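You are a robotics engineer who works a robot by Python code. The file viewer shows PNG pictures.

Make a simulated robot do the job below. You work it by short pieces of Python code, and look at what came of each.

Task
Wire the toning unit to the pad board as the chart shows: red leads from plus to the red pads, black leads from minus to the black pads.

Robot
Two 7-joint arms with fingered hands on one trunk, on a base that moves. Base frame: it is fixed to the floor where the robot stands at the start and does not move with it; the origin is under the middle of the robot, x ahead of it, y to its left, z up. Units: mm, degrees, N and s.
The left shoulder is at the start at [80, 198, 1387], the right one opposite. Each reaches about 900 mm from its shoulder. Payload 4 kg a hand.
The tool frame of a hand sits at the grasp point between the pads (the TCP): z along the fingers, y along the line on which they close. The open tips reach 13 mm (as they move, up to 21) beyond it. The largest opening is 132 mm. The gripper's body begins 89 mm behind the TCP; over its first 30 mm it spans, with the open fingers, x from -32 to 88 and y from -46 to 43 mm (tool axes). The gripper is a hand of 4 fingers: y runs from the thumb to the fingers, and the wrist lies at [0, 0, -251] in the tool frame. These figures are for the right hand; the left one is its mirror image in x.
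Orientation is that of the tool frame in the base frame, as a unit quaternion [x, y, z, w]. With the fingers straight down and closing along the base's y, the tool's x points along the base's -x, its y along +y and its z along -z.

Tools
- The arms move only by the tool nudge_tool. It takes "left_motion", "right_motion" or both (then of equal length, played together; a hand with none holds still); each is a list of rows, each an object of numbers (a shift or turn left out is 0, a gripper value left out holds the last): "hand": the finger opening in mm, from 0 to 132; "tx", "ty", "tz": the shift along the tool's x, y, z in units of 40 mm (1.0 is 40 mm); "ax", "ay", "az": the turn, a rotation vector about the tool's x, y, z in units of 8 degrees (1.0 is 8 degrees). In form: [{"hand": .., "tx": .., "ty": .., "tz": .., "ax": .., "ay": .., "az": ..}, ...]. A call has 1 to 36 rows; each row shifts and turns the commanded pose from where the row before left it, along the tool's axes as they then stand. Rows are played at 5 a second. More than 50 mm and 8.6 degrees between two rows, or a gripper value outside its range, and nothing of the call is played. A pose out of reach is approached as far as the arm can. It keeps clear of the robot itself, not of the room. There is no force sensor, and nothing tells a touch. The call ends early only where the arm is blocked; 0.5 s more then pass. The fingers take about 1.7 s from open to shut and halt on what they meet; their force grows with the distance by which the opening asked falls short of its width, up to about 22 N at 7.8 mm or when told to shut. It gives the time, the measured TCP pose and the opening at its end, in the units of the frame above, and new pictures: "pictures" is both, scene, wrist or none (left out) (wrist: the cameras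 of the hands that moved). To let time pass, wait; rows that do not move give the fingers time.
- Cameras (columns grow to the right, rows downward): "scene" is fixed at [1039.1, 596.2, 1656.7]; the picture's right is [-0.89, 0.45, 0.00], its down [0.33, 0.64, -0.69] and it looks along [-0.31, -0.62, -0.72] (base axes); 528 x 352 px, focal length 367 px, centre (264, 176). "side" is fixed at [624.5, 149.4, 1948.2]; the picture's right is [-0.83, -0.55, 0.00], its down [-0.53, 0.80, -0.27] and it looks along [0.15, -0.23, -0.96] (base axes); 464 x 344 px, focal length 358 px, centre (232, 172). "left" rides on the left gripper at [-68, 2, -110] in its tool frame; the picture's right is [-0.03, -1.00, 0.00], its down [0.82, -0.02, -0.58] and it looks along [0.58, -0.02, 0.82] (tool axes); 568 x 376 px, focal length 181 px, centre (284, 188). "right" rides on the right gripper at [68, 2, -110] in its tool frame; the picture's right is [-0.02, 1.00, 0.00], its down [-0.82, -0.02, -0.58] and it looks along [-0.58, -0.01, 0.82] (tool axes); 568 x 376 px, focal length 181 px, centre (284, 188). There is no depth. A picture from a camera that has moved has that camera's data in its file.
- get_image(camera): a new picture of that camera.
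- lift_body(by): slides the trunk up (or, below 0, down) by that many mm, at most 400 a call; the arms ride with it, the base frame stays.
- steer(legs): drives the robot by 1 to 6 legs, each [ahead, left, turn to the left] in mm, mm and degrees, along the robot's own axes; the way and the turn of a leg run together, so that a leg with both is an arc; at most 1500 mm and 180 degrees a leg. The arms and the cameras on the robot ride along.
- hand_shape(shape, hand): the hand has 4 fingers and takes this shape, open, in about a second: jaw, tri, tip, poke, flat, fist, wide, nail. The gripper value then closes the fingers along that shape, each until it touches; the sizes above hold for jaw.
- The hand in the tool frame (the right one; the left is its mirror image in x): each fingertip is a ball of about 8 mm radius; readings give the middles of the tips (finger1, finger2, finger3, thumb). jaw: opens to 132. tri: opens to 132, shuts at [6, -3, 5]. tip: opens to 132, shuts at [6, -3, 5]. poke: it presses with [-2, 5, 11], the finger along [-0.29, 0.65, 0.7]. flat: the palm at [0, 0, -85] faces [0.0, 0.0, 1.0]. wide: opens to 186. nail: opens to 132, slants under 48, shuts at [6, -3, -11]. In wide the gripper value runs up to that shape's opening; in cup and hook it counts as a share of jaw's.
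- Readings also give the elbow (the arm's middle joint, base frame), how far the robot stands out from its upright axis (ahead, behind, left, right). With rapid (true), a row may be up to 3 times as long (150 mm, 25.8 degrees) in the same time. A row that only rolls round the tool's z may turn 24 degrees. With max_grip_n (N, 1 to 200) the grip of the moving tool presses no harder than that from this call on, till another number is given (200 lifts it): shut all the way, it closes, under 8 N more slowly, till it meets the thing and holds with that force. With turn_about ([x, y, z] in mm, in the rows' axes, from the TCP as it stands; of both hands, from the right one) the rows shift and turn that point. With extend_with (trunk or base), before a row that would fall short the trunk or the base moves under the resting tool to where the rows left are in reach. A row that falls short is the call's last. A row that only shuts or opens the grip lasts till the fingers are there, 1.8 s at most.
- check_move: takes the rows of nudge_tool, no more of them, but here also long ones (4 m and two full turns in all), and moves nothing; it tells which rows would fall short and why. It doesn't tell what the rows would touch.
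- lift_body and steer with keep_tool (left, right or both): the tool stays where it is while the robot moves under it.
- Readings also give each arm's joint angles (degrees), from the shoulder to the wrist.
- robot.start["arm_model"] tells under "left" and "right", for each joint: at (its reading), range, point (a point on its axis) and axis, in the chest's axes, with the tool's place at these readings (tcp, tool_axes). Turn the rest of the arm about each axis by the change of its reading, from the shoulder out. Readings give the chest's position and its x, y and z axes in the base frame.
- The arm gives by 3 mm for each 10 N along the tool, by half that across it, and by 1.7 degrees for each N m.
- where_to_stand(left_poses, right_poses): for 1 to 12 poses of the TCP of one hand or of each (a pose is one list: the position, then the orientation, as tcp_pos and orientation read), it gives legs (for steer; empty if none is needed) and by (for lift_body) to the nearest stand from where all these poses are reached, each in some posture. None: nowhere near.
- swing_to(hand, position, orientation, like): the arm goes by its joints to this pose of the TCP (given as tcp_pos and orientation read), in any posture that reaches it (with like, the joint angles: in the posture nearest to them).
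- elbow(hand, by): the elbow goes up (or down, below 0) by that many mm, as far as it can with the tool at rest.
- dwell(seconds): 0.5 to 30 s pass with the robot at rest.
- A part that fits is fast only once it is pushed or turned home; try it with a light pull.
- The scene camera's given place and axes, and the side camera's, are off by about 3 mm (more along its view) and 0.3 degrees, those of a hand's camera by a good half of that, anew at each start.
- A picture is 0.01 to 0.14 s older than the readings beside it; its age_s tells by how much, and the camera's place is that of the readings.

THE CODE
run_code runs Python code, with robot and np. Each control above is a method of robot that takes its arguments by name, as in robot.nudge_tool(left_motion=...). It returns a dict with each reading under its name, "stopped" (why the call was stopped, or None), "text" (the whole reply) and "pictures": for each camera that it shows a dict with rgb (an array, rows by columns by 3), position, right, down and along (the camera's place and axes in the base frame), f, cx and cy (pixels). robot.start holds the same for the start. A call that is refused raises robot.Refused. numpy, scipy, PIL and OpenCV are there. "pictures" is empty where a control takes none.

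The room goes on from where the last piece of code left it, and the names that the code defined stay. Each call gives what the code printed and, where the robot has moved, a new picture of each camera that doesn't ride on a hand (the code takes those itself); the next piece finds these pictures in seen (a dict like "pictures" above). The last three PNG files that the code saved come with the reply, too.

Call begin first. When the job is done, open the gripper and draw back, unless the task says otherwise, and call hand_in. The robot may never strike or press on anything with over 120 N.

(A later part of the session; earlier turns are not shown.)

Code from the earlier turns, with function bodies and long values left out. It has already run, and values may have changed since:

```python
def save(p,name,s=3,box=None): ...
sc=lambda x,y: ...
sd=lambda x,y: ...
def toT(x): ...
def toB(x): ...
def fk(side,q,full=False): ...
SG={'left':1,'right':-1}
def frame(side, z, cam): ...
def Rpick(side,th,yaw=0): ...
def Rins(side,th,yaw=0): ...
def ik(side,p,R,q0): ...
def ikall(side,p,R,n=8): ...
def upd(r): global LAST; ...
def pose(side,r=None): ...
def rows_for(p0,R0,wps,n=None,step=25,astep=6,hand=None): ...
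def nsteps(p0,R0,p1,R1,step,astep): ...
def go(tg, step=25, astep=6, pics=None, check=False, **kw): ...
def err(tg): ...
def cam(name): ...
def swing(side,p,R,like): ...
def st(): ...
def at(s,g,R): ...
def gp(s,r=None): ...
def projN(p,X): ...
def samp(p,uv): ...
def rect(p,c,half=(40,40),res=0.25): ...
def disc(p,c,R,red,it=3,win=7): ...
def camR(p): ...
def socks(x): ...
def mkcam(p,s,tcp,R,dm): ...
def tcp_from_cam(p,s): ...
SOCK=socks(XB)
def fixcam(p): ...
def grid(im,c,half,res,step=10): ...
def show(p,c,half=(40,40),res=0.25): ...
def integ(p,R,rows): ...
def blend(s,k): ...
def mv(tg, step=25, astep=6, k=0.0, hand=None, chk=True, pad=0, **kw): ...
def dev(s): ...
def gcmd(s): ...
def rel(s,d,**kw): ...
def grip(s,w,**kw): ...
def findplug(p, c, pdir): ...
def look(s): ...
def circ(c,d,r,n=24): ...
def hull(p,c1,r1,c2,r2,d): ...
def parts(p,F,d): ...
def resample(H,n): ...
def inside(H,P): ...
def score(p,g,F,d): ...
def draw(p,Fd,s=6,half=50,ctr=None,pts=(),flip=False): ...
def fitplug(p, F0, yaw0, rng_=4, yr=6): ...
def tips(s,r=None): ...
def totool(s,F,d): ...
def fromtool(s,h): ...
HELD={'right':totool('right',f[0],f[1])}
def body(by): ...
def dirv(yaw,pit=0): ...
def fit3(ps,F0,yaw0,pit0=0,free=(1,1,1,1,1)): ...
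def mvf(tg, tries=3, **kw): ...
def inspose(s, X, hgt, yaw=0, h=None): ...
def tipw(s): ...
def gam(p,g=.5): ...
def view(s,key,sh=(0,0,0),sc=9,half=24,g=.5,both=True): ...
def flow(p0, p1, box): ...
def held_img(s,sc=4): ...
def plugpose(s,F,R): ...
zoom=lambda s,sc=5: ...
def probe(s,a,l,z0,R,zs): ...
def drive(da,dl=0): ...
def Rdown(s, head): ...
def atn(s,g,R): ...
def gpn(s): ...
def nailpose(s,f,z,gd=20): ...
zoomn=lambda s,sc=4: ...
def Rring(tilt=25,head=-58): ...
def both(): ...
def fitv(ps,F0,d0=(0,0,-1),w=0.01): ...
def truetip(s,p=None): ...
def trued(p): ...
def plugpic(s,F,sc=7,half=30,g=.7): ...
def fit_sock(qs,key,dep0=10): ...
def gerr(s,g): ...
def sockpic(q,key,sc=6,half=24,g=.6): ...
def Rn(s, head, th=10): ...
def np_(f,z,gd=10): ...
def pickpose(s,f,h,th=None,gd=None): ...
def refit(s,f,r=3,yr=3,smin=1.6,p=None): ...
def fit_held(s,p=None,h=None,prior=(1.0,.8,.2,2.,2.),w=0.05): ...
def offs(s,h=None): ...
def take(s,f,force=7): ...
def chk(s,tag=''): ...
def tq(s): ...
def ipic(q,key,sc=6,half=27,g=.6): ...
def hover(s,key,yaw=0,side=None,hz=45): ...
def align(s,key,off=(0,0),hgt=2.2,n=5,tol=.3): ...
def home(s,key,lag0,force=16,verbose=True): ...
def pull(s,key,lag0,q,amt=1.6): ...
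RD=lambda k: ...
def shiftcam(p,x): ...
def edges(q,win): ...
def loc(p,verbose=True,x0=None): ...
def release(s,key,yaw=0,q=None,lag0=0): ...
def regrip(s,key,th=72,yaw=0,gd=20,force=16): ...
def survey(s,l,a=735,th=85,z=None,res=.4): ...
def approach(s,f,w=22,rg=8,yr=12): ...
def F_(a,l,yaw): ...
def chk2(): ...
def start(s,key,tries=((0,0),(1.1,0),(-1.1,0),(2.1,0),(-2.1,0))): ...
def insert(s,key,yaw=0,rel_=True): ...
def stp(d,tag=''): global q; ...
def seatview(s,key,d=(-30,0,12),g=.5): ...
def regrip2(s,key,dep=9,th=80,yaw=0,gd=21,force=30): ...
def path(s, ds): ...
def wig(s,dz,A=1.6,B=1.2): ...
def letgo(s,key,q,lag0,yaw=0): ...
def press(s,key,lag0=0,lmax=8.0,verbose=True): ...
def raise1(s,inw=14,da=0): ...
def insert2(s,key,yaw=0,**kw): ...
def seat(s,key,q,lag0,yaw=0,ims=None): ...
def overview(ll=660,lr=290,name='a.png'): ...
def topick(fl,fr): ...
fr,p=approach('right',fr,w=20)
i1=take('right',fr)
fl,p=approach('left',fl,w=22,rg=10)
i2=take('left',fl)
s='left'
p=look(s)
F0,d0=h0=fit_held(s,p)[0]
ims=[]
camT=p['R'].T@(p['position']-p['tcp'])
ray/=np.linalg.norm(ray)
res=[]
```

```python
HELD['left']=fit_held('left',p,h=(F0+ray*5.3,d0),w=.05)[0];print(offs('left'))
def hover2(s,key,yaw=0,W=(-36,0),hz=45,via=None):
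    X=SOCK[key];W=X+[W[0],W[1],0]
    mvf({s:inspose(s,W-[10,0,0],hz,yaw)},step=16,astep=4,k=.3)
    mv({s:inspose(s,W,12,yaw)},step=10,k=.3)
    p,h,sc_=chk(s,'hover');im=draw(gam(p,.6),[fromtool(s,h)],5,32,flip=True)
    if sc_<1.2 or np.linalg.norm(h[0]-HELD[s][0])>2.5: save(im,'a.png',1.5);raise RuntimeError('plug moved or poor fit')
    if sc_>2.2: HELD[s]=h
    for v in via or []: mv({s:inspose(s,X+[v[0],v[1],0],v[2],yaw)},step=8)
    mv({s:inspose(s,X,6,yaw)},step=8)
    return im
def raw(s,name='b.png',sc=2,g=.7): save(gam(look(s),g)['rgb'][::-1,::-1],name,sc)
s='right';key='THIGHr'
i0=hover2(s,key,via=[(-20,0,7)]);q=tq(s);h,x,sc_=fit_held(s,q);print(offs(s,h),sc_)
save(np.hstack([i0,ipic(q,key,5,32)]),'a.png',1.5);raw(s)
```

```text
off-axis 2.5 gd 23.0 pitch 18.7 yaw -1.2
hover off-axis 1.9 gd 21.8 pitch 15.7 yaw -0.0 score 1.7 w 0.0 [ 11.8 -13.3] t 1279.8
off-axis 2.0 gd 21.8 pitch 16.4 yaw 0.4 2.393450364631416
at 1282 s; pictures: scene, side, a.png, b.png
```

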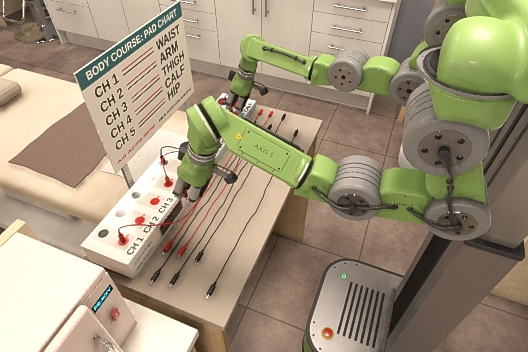

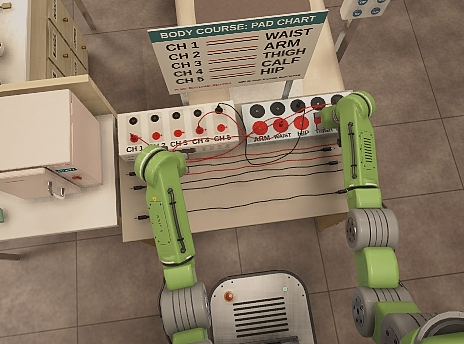

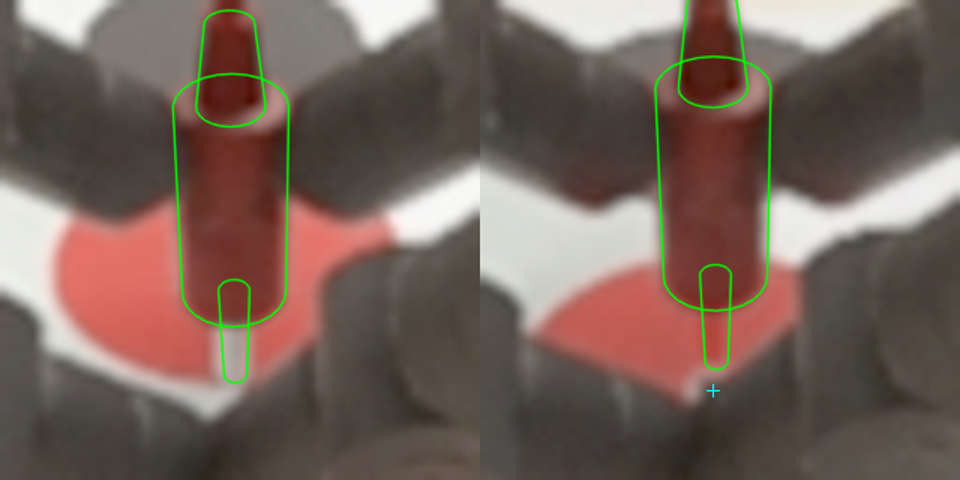

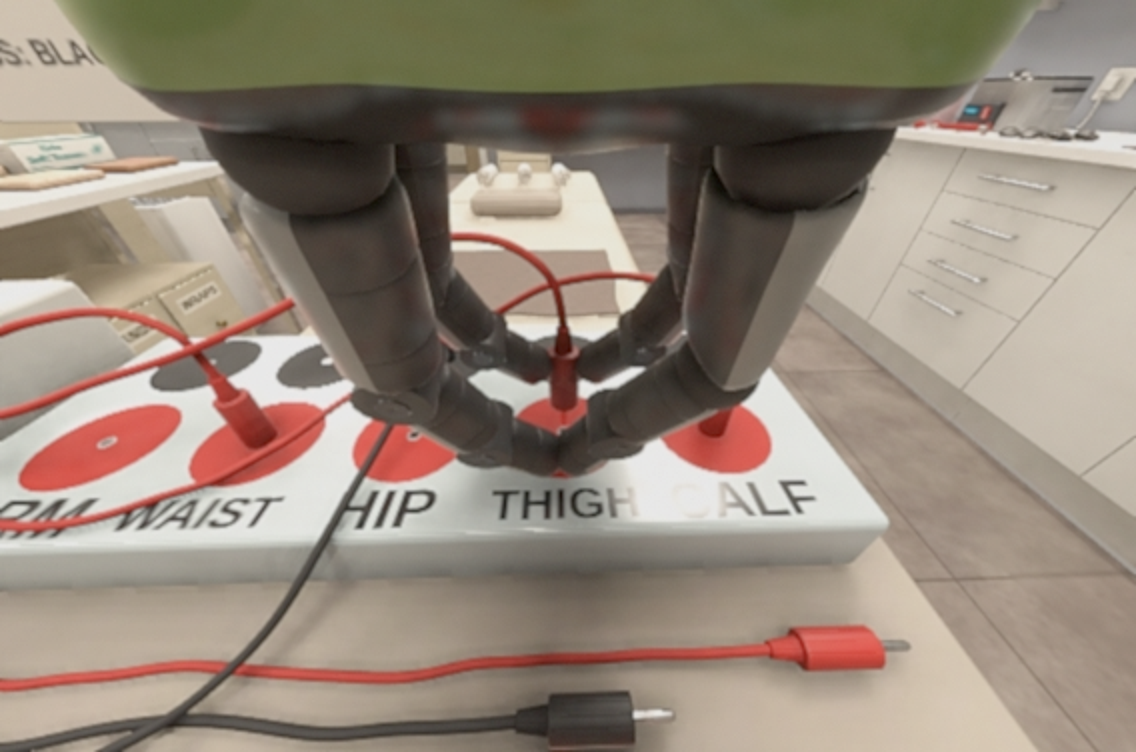

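```python
def finish(s,key,ims=None,yaw=0):
    q,lag0=start(s,key);i1=ipic(q,key,5,32)
    grip(s,0,max_grip_n=16)
    return seat(s,key,q,lag0,yaw,(ims or [])+[i1])
i=finish(s,key);save(i,'a.png',1.2);raw(s)
```

```text
aligned [-0.67 -0.6   2.98] lag [-0.94 -1.04 -0.05] 4
  start (0, 0) [(-0.7, 0.3), (-2.2, 0.4), (-2.8, 1.3), (-3.9, 1.9)]
  in hand now off-axis 3.3 gd 21.7 pitch 16.5 yaw -1.1 change [-1.   0.2 -0.   1.2 -0.5]
  press p -5.2/2.5/x-0.1 | p -5.9/3.1/x0.4 | w -8.2/2.2/x-0.4 | p -8.5/3.7/x0.1 | w -9.6/3.7/x0.4 | w -10.5/4.2/x0.9 | w -10.9/5.0/x0.5 | w -11.6/5.6/x0.5
  seat THIGHr [ 9.84 -0.53  1.19] [ 9.28 -0.44  0.01]
  regrip err [ 0.34 -0.36  0.36] lag0 [-0.05 -1.13  1.08]
  press p -10.9/0.6/x0.3 | p -11.3/2.2/x0.7 | p -11.3/3.8/x0.6 | w -12.0/4.3/x1.0 | w -12.9/4.8/x0.9 | w -13.9/5.0/x1.1 | w -15.0/5.2/x1.3 | w -16.1/5.5/x1.1 | w -16.4/6.4/x1.7 | w -16.7/7.1/x2.0
  seat THIGHr [15.25  0.14  0.28] [14.99  0.09  0.3 ]
THIGHr depth 15.1
at 1331 s; pictures: scene, side, a.png, b.png
```

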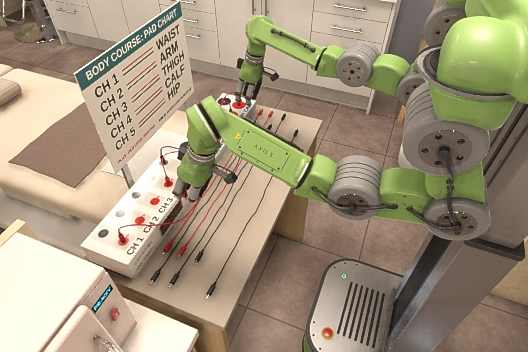

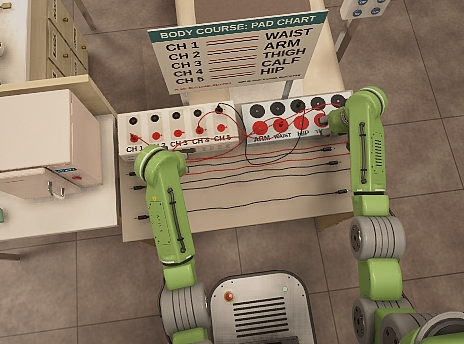

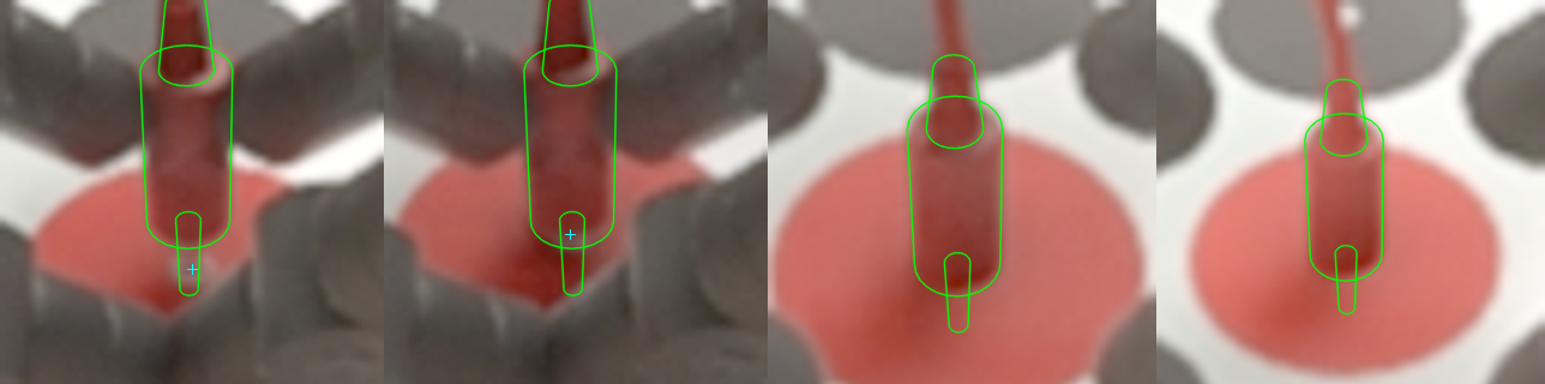

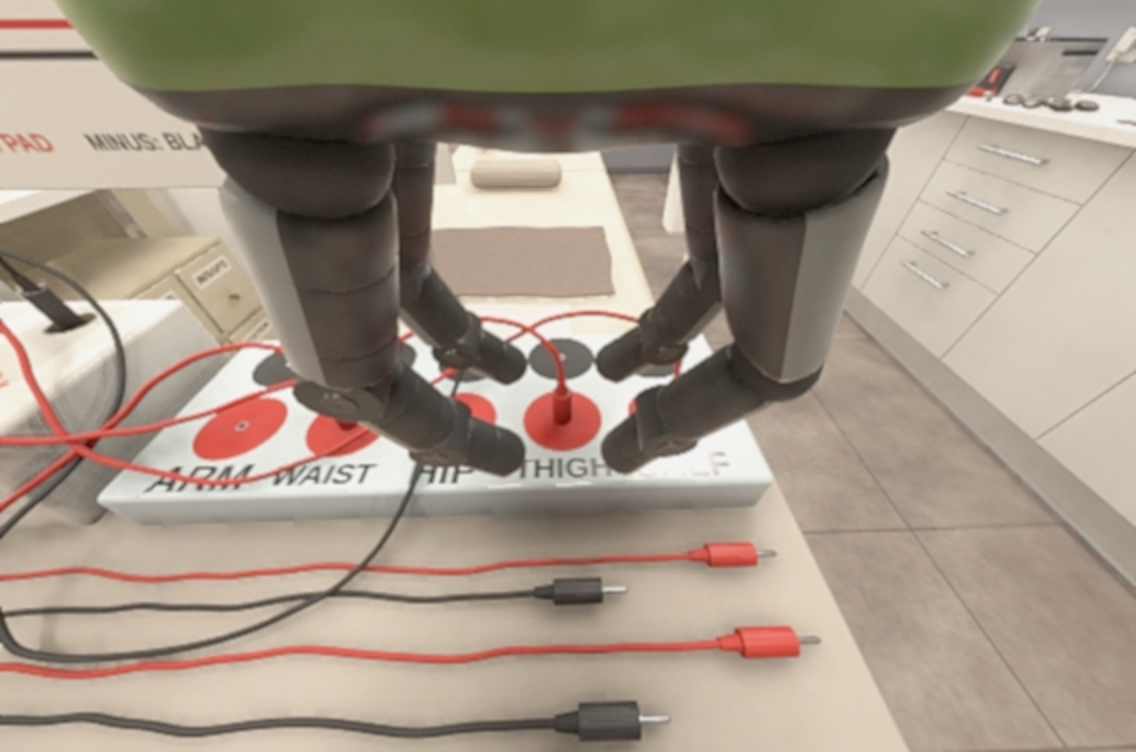

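```python
s='left';key='U3r'
i0=hover2(s,key,W=(-30,20),via=[(-12,0,7)]);raw(s)
i=finish(s,key,[i0]);save(i,'a.png',1.1)
```

```text
hover off-axis 2.8 gd 23.0 pitch 19.2 yaw -1.1 score 5.8 w 0.6 [ 11.  -12.8] t 1334.4
  aligned [ 0.05 -0.11  3.07] lag [1.55 0.03 0.16] 2
  start (0, 0) [(-0.9, 0.0), (-2.9, -0.3), (-3.6, 0.5)]
  in hand now off-axis 3.5 gd 23.2 pitch 16.9 yaw -1.0 change [ 0.7 -0.1  0.  -0.1  2.2]
  press p -4.9/1.2/x-0.4 | p -6.1/2.0/x-0.0 | p -8.4/1.6/x-1.0 | p -9.3/2.7/x-0.6 | p -10.2/3.0/x0.0 | p -10.5/3.5/x0.1 | w -11.1/4.2/x-0.2 | w -11.9/4.7/x0.1 | w -12.5/5.4/x0.2 | w -13.7/5.5/x0.6 | w -14.5/6.0/x-0.1
  seat U3r [11.08  0.4  -4.04] [11.7   0.7  -4.07]
  regrip err [0.79 0.12 0.52] lag0 [1.01 0.19 0.94]
  press p -12.8/1.0/x-0.7 | p -13.1/2.6/x0.3 | p -13.2/3.8/x0.4 | w -13.7/4.5/x0.6 | w -14.4/5.1/x0.4 | w -15.1/5.7/x0.3 | w -15.7/6.1/x0.8 | w -15.8/6.9/x0.6 | w -16.0/7.7/x0.9
  seat U3r [14.91  0.27  0.76] [14.95  0.2   0.42]
U3r depth 14.9
at 1384 s; pictures: scene, side, b.png, a.png
```

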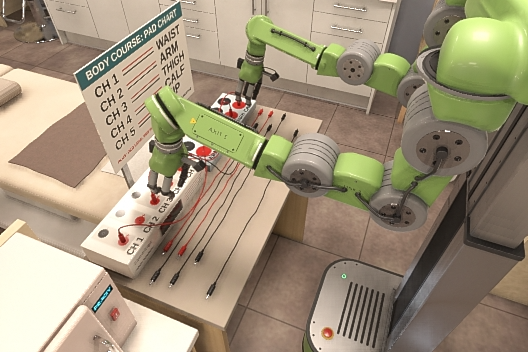

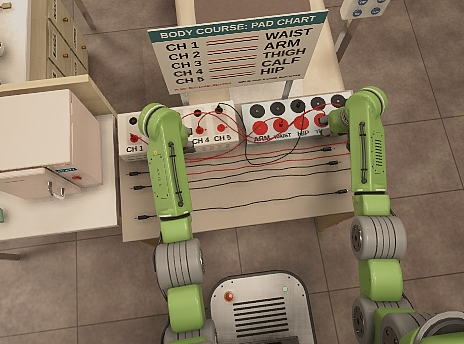

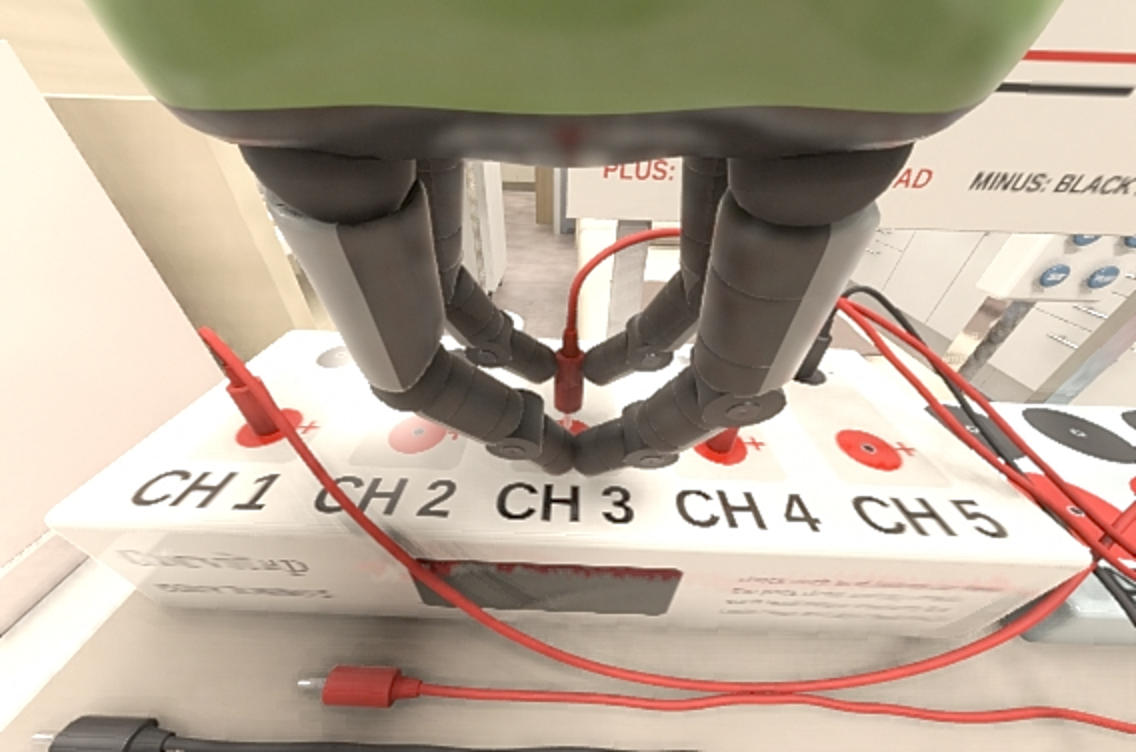

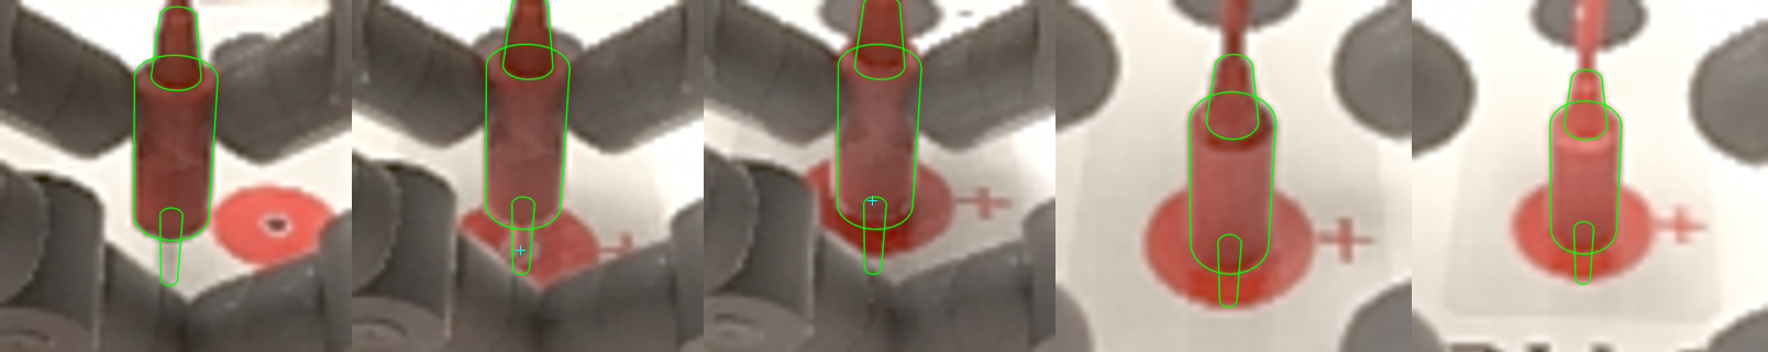

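```python
pl,pr=overview(640,330)
p=cam('side');save(p['rgb'][85:250,105:385],'b.png',6)
```

```text
at 1388 s; pictures: scene, side, a.png, b.png
```

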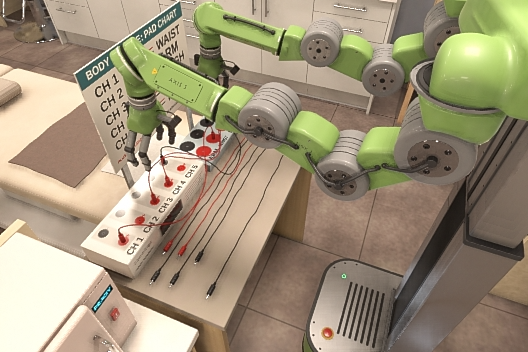

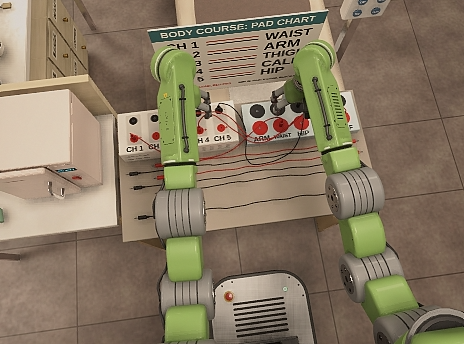

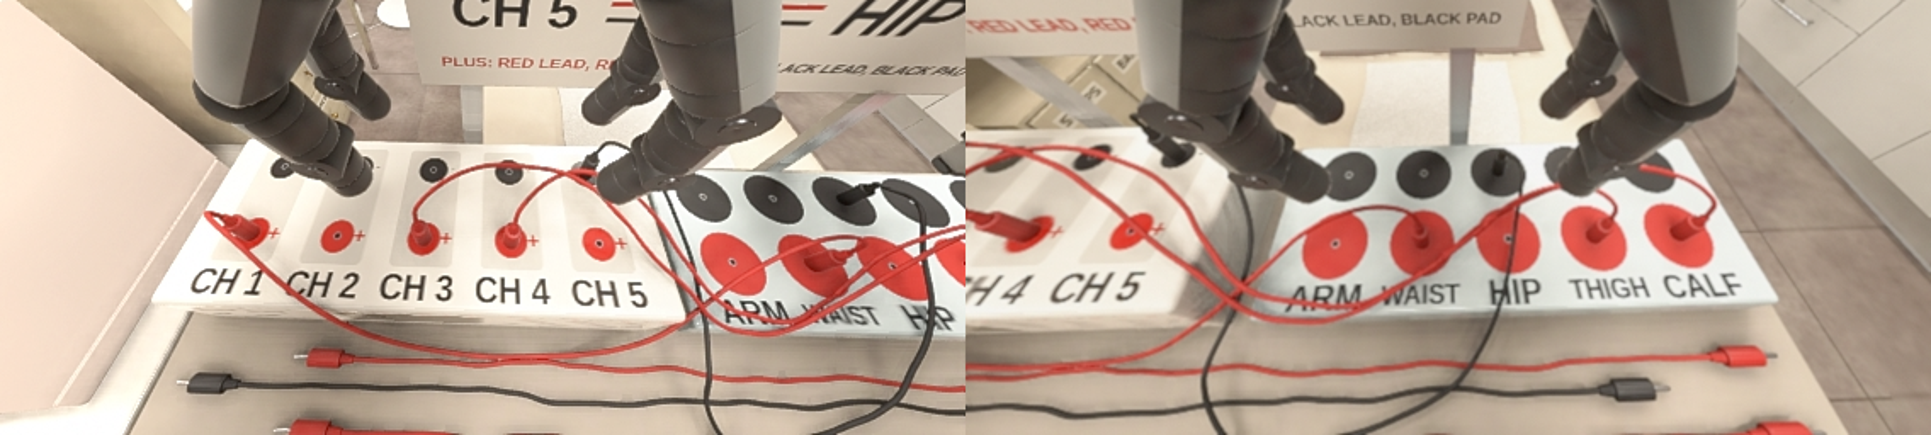

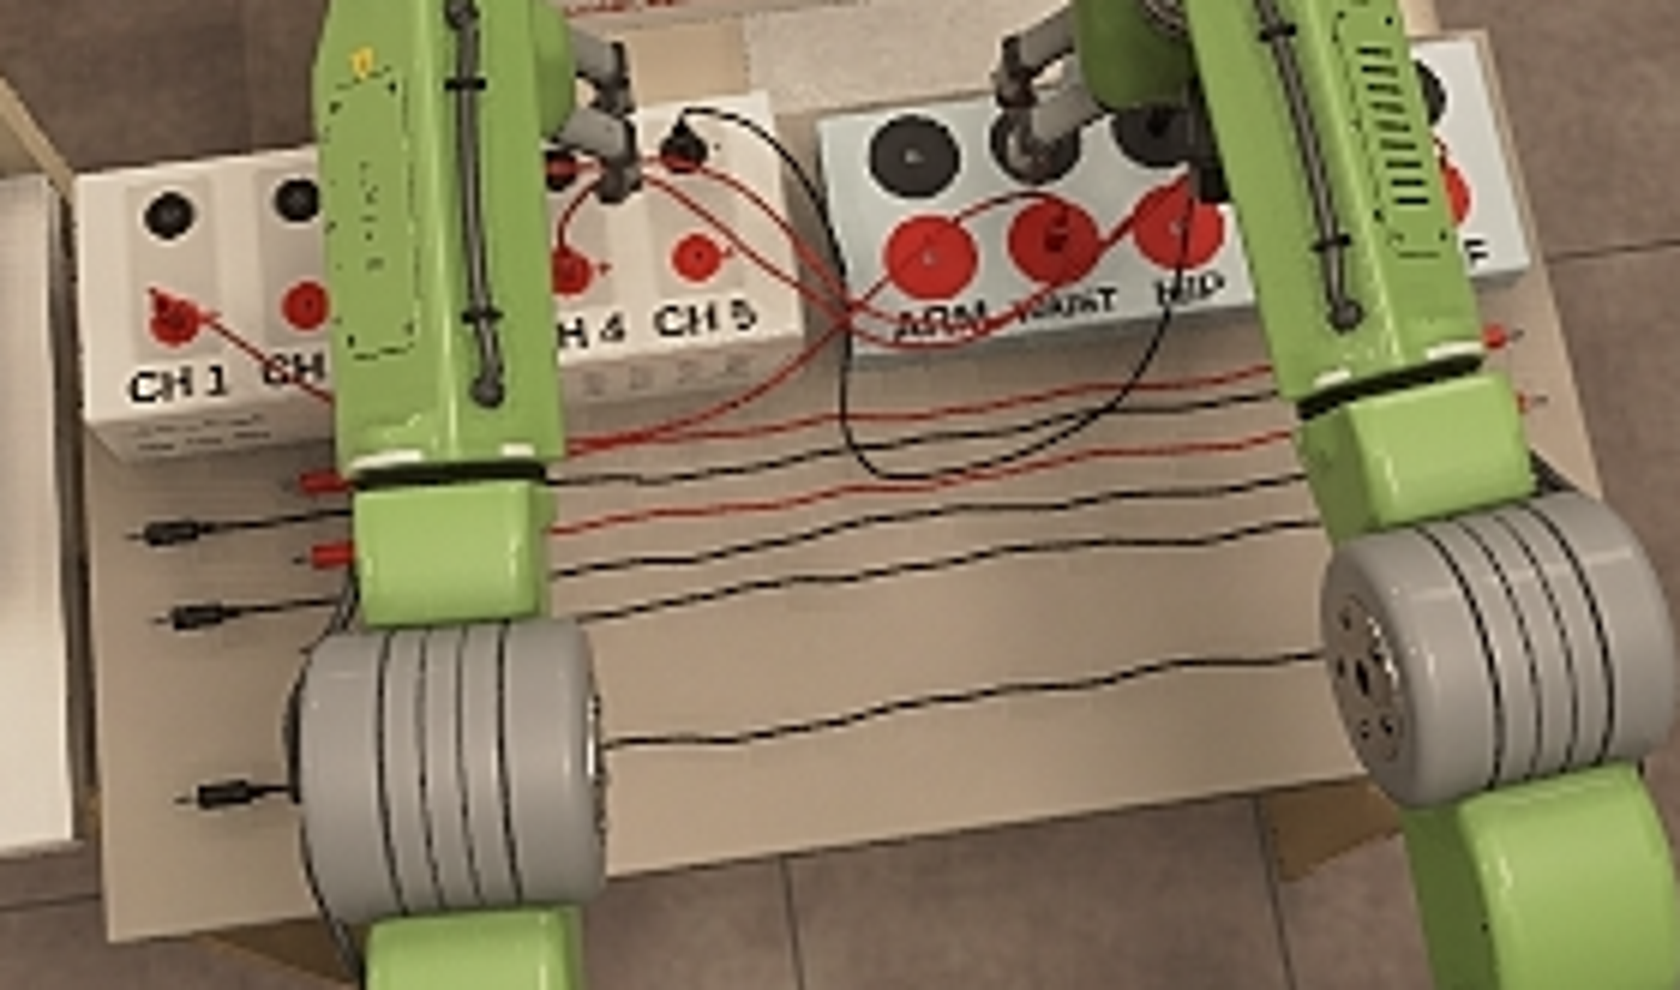

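```python
s='right'
mvf({'left':at('left',[650,740,1000],Rins('left',72)),'right':at('right',[680,290,950],Rins('right',80))},step=20,k=.3,hand=44)
mvf({s:at(s,[686,286,872],Rins(s,80))},step=16,k=.3)
raw(s,'a.png');print(tq(s)['lag'],gcmd(s))
```

```text
[-1.73 -0.27  1.18] [685.92 285.7  872.39]
at 1392 s; pictures: scene, side, a.png
```

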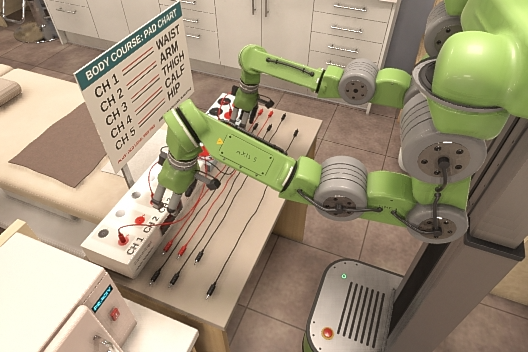

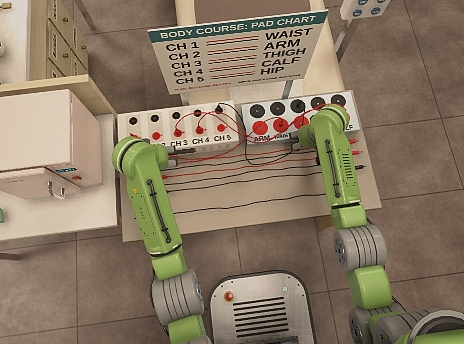

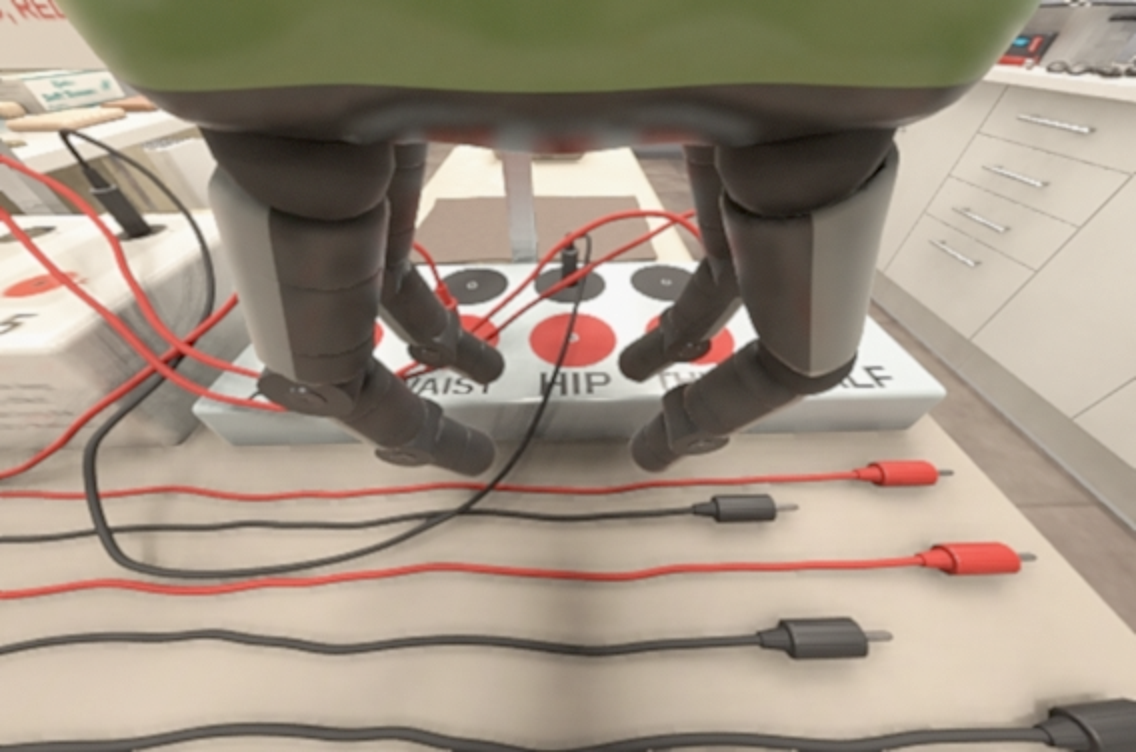

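```python
R=Rins(s,91)
mvf({s:at(s,[686,297,860],R)},step=12,astep=4)
mv({s:at(s,[686,297,822],R)},step=8);print(tq(s)['lag'])
i1=gam(look(s),.7)['rgb'][::-1,::-1]
grip(s,4,max_grip_n=4)
i2=gam(look(s),.7)['rgb'][::-1,::-1]
mv({s:at(s,[686,232,826],R)},step=8)
i3=gam(look(s),.7)['rgb'][::-1,::-1]
save(np.hstack([i1,i2,i3])[100:],'a.png',1.15)
```

```text
[-1.69  1.12  1.3 ]
at 1399 s; pictures: scene, side, a.png
```

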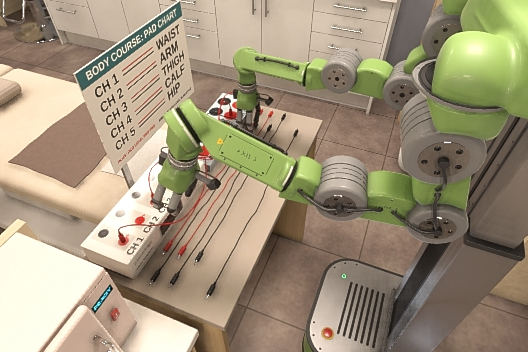

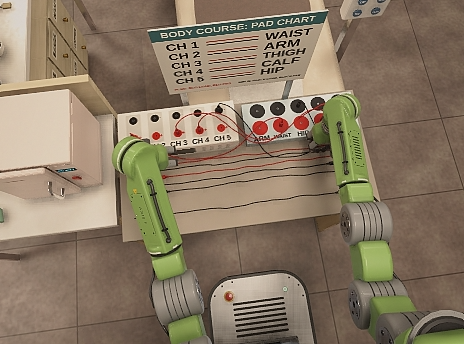

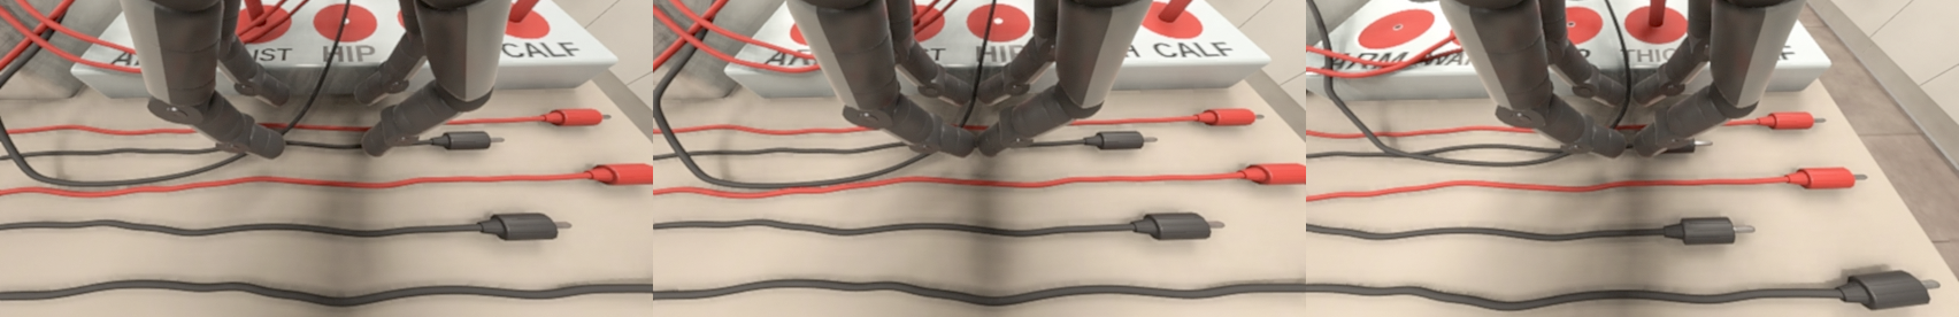

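```python
grip(s,30)
mv({s:at(s,[684,236,880],R)},step=10)
mvf({s:at(s,[690,275,900],Rins(s,80))},step=14,astep=4,hand=70,k=.3)
raw(s,'a.png')
```

```text
at 1403 s; pictures: scene, side, a.png
```

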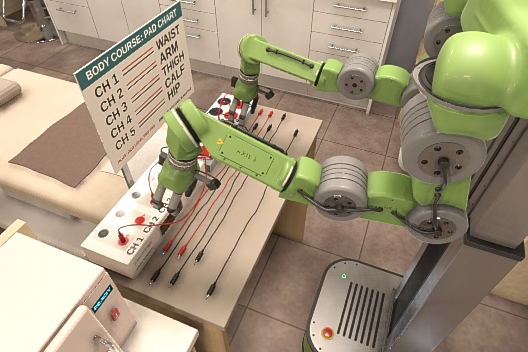

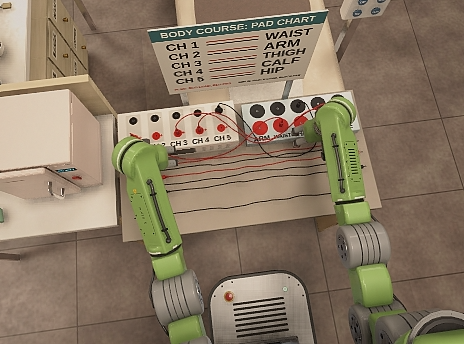

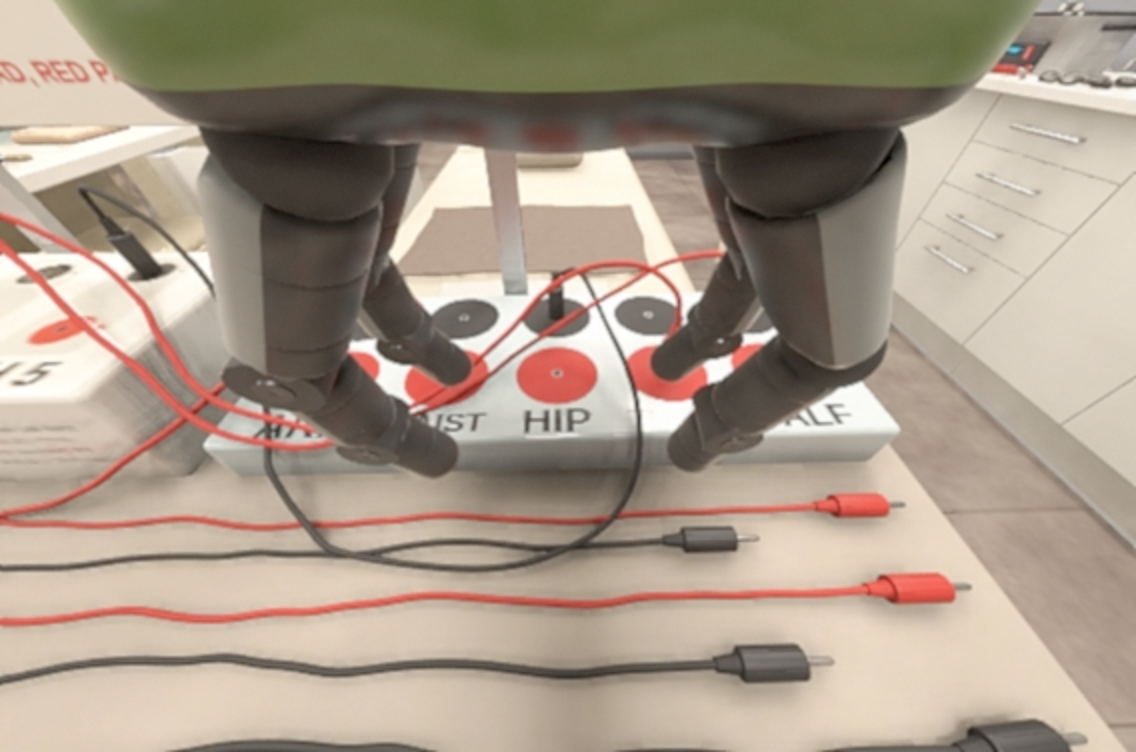

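```python
fl=F_(631,778,90);fr=F_(631,100,-90)
rel('right',[-30,0,50],step=20)
def topick(fl,fr,h=85,da=0):
    mvf({'right':at('right',[620,200,960],Rins('right',72)),'left':at('left',[620,740,990],Rins('left',72))},step=22,k=.3,hand=40)
    f2=lambda f:(f[0]+[da,0,0],f[1],f[2])
    mvf({'right':pickpose('right',f2(fr),h,th=55),'left':pickpose('left',f2(fl),h,th=55)},step=22,astep=6,k=.3)
    pr=look('right');pl=look('left')
    save(np.hstack([show(pl,(fl[0][0],fl[0][1]-20,803),(80,90),.3),show(pr,(fr[0][0],fr[0][1]+20,803),(80,90),.3)]),'b.png',1.3);return pl,pr
pl,pr=topick(fl,fr,95);st()
```

```text
left [628.51 763.42 920.  ] z [-0.0, 0.82, -0.57] w 39.5 q [-12.8, 10.2, 52.4, 31.5, -8.6, -129.3, -129.0] elb [ 325.76  627.77 1080.8 ]
right [631.57 114.55 919.  ] z [0.0, -0.82, -0.57] w 39.0 q [-5.5, 7.4, 56.8, 29.1, -15.3, -118.3, -139.6] elb [ 321.7   292.49 1081.3 ]
chest [  60.83  473.15 1290.4 ] t 1410.7
at 1411 s; pictures: scene, side, b.png
```

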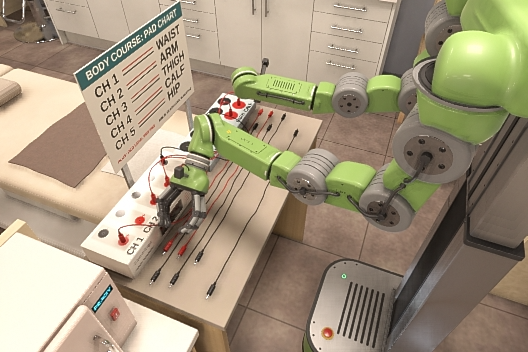

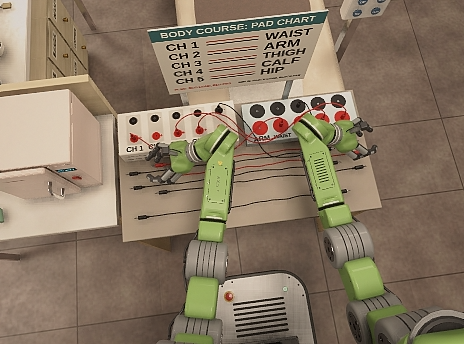

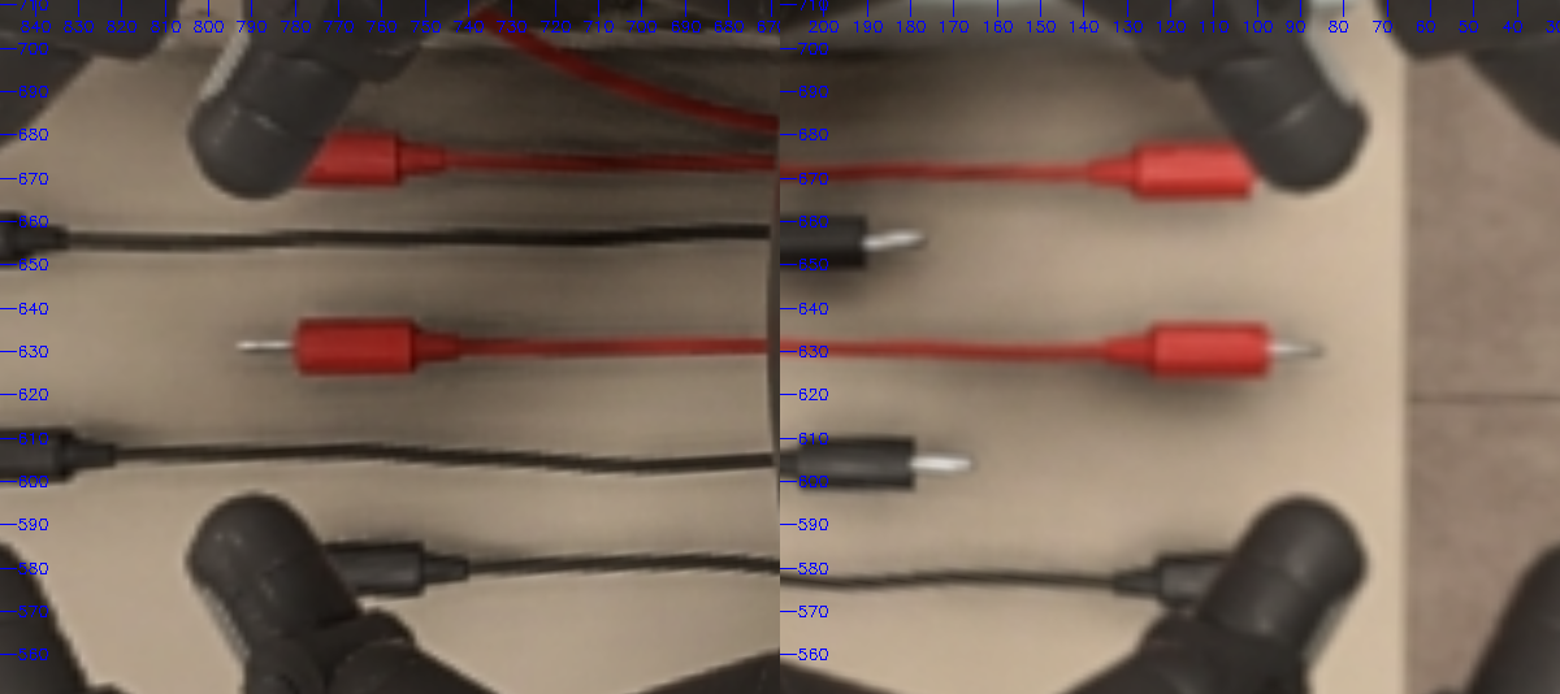

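```python
fl=F_(631,779,90);fr=F_(630,97,-90)
fl,p=approach('left',fl,w=18)
i1=take('left',fl)
raise1('left',14,-6);p,h,sc_=chk('left')
fr,p=approach('right',fr,w=18,rg=10)
i2=take('right',fr);save(np.vstack([i1,i2]),'a.png',1.1)
```

```text
fit [631.22 778.46] 89.4 score 3.3 dev [1.27 0.83 0.22]
  fit [631.67 779.42] 89.4 score 3.3 dev [0.04 0.55 0.74]
  fit [632.58 778.67] 89.7 score 3.3 dev [-0.51 -0.19  1.34]
  fit [633.3  777.66] 90.1 score 3.1 dev [-0.55 -1.21  3.24]
  l shift -1.01
  grip 1.7 [[17.4, 12.7, 5.6], [17.4, -11.0, 5.9]]
  before off-axis 2.6 gd 20.5 pitch 18.0 yaw 0.4 
  after  off-axis 3.4 gd 20.4 pitch 18.6 yaw -0.3 2.6 [[17.4, 12.7, 5.6], [17.5, -10.9, 5.0]]
 off-axis 2.9 gd 20.5 pitch 17.8 yaw -0.7 score 2.6 w 1.5 [ 12.7 -10.9] t 1423.7
  fit [629.6   96.77] -90.1 score 2.8 dev [-0.47  0.55 -0.38]
  fit [629.68  97.16] -89.7 score 2.8 dev [-0.22  0.01 -0.64]
  fit [629.34  97.8 ] -89.9 score 2.8 dev [ 0.51 -0.67  0.04]
  fit [629.67  97.54] -89.8 score 2.8 dev [ 0.82 -0.67  0.74]
  l shift 0.26
  grip 4.3 [[-17.7, 11.0, 5.2], [-18.9, -12.9, 4.9]]
  before off-axis 2.6 gd 21.8 pitch 18.0 yaw -0.0 
  after  off-axis 3.5 gd 21.7 pitch 18.2 yaw 0.4 2.6 [[-17.7, 11.0, 5.2], [-18.9, -12.9, 4.9]]
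at 1434 s; pictures: scene, side, a.png
```

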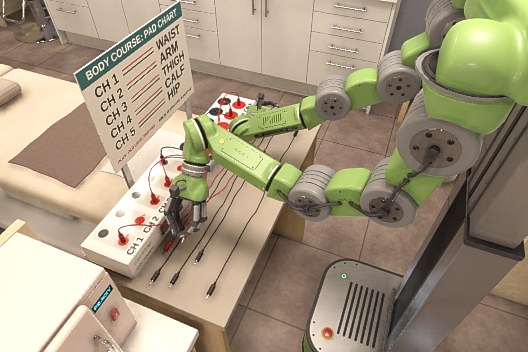

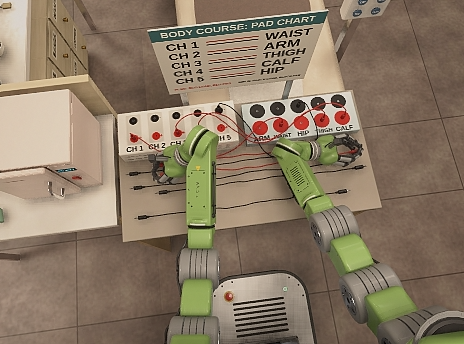

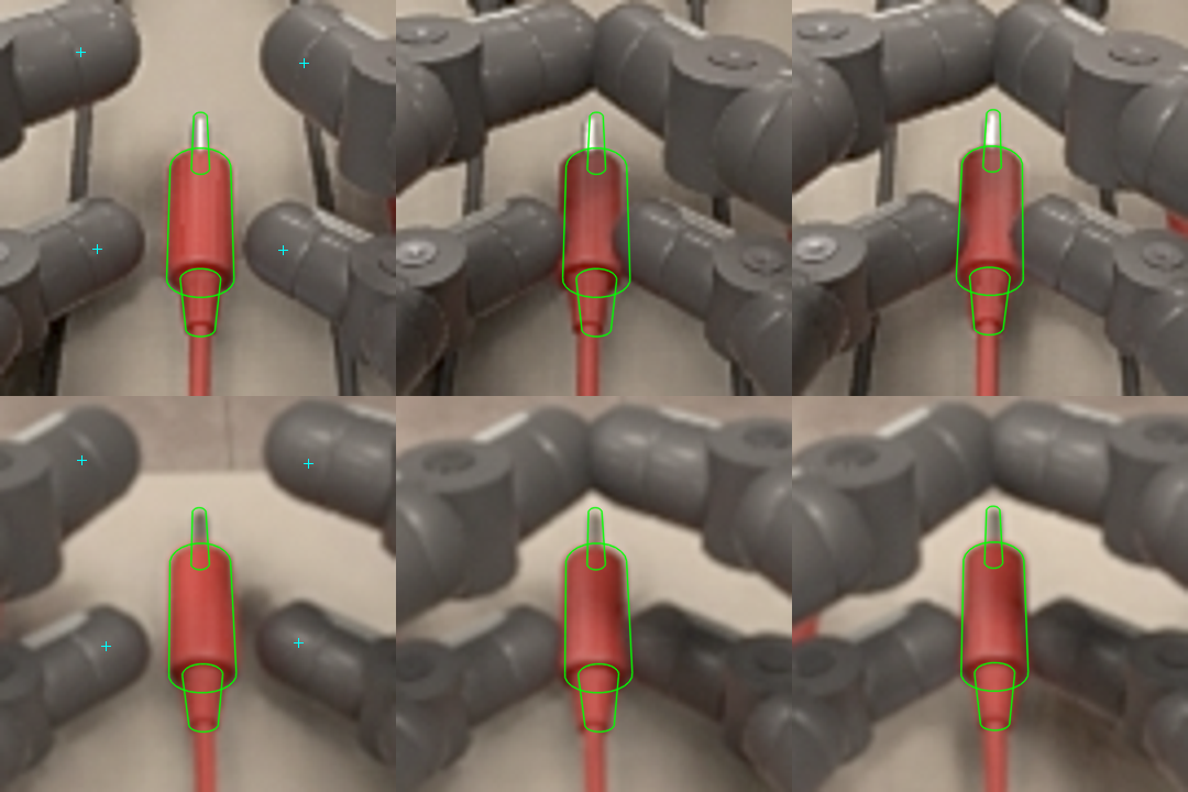

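```python
raise1('right',22,-8)
mvf({'left':at('left',[605,690,930],Rpick('left',30)),'right':at('right',[605,160,930],Rpick('right',30))},step=14,astep=5,k=.3)
i1=chk2()
mvf({'left':at('left',[630,600,985],Rins('left',72)),'right':at('right',[630,250,950],Rins('right',72))},step=14,astep=5,k=.3)
ims=[]
for s in SG:
    p,h,sc_=chk(s,s);ims.append(draw(gam(p,.7),[fromtool(s,h)],8,36,flip=True))
save(np.hstack(ims),'a.png',1.3)
```

```text
left off-axis 3.0 gd 20.5 pitch 17.8 yaw -0.7 score 3.1 w 1.5 [ 12.7 -10.9] t 1437.9
right off-axis 3.4 gd 21.8 pitch 17.9 yaw 0.5 score 3.1 w 3.9 [ 11.  -12.9] t 1437.9
left off-axis 3.4 gd 20.6 pitch 17.7 yaw -1.2 score 4.2 w 2.0 [ 11.1 -10.9] t 1442.5
right off-axis 3.4 gd 21.8 pitch 17.3 yaw 0.6 score 3.4 w 3.9 [ 11.  -12.9] t 1442.5
at 1443 s; pictures: scene, side, a.png
```

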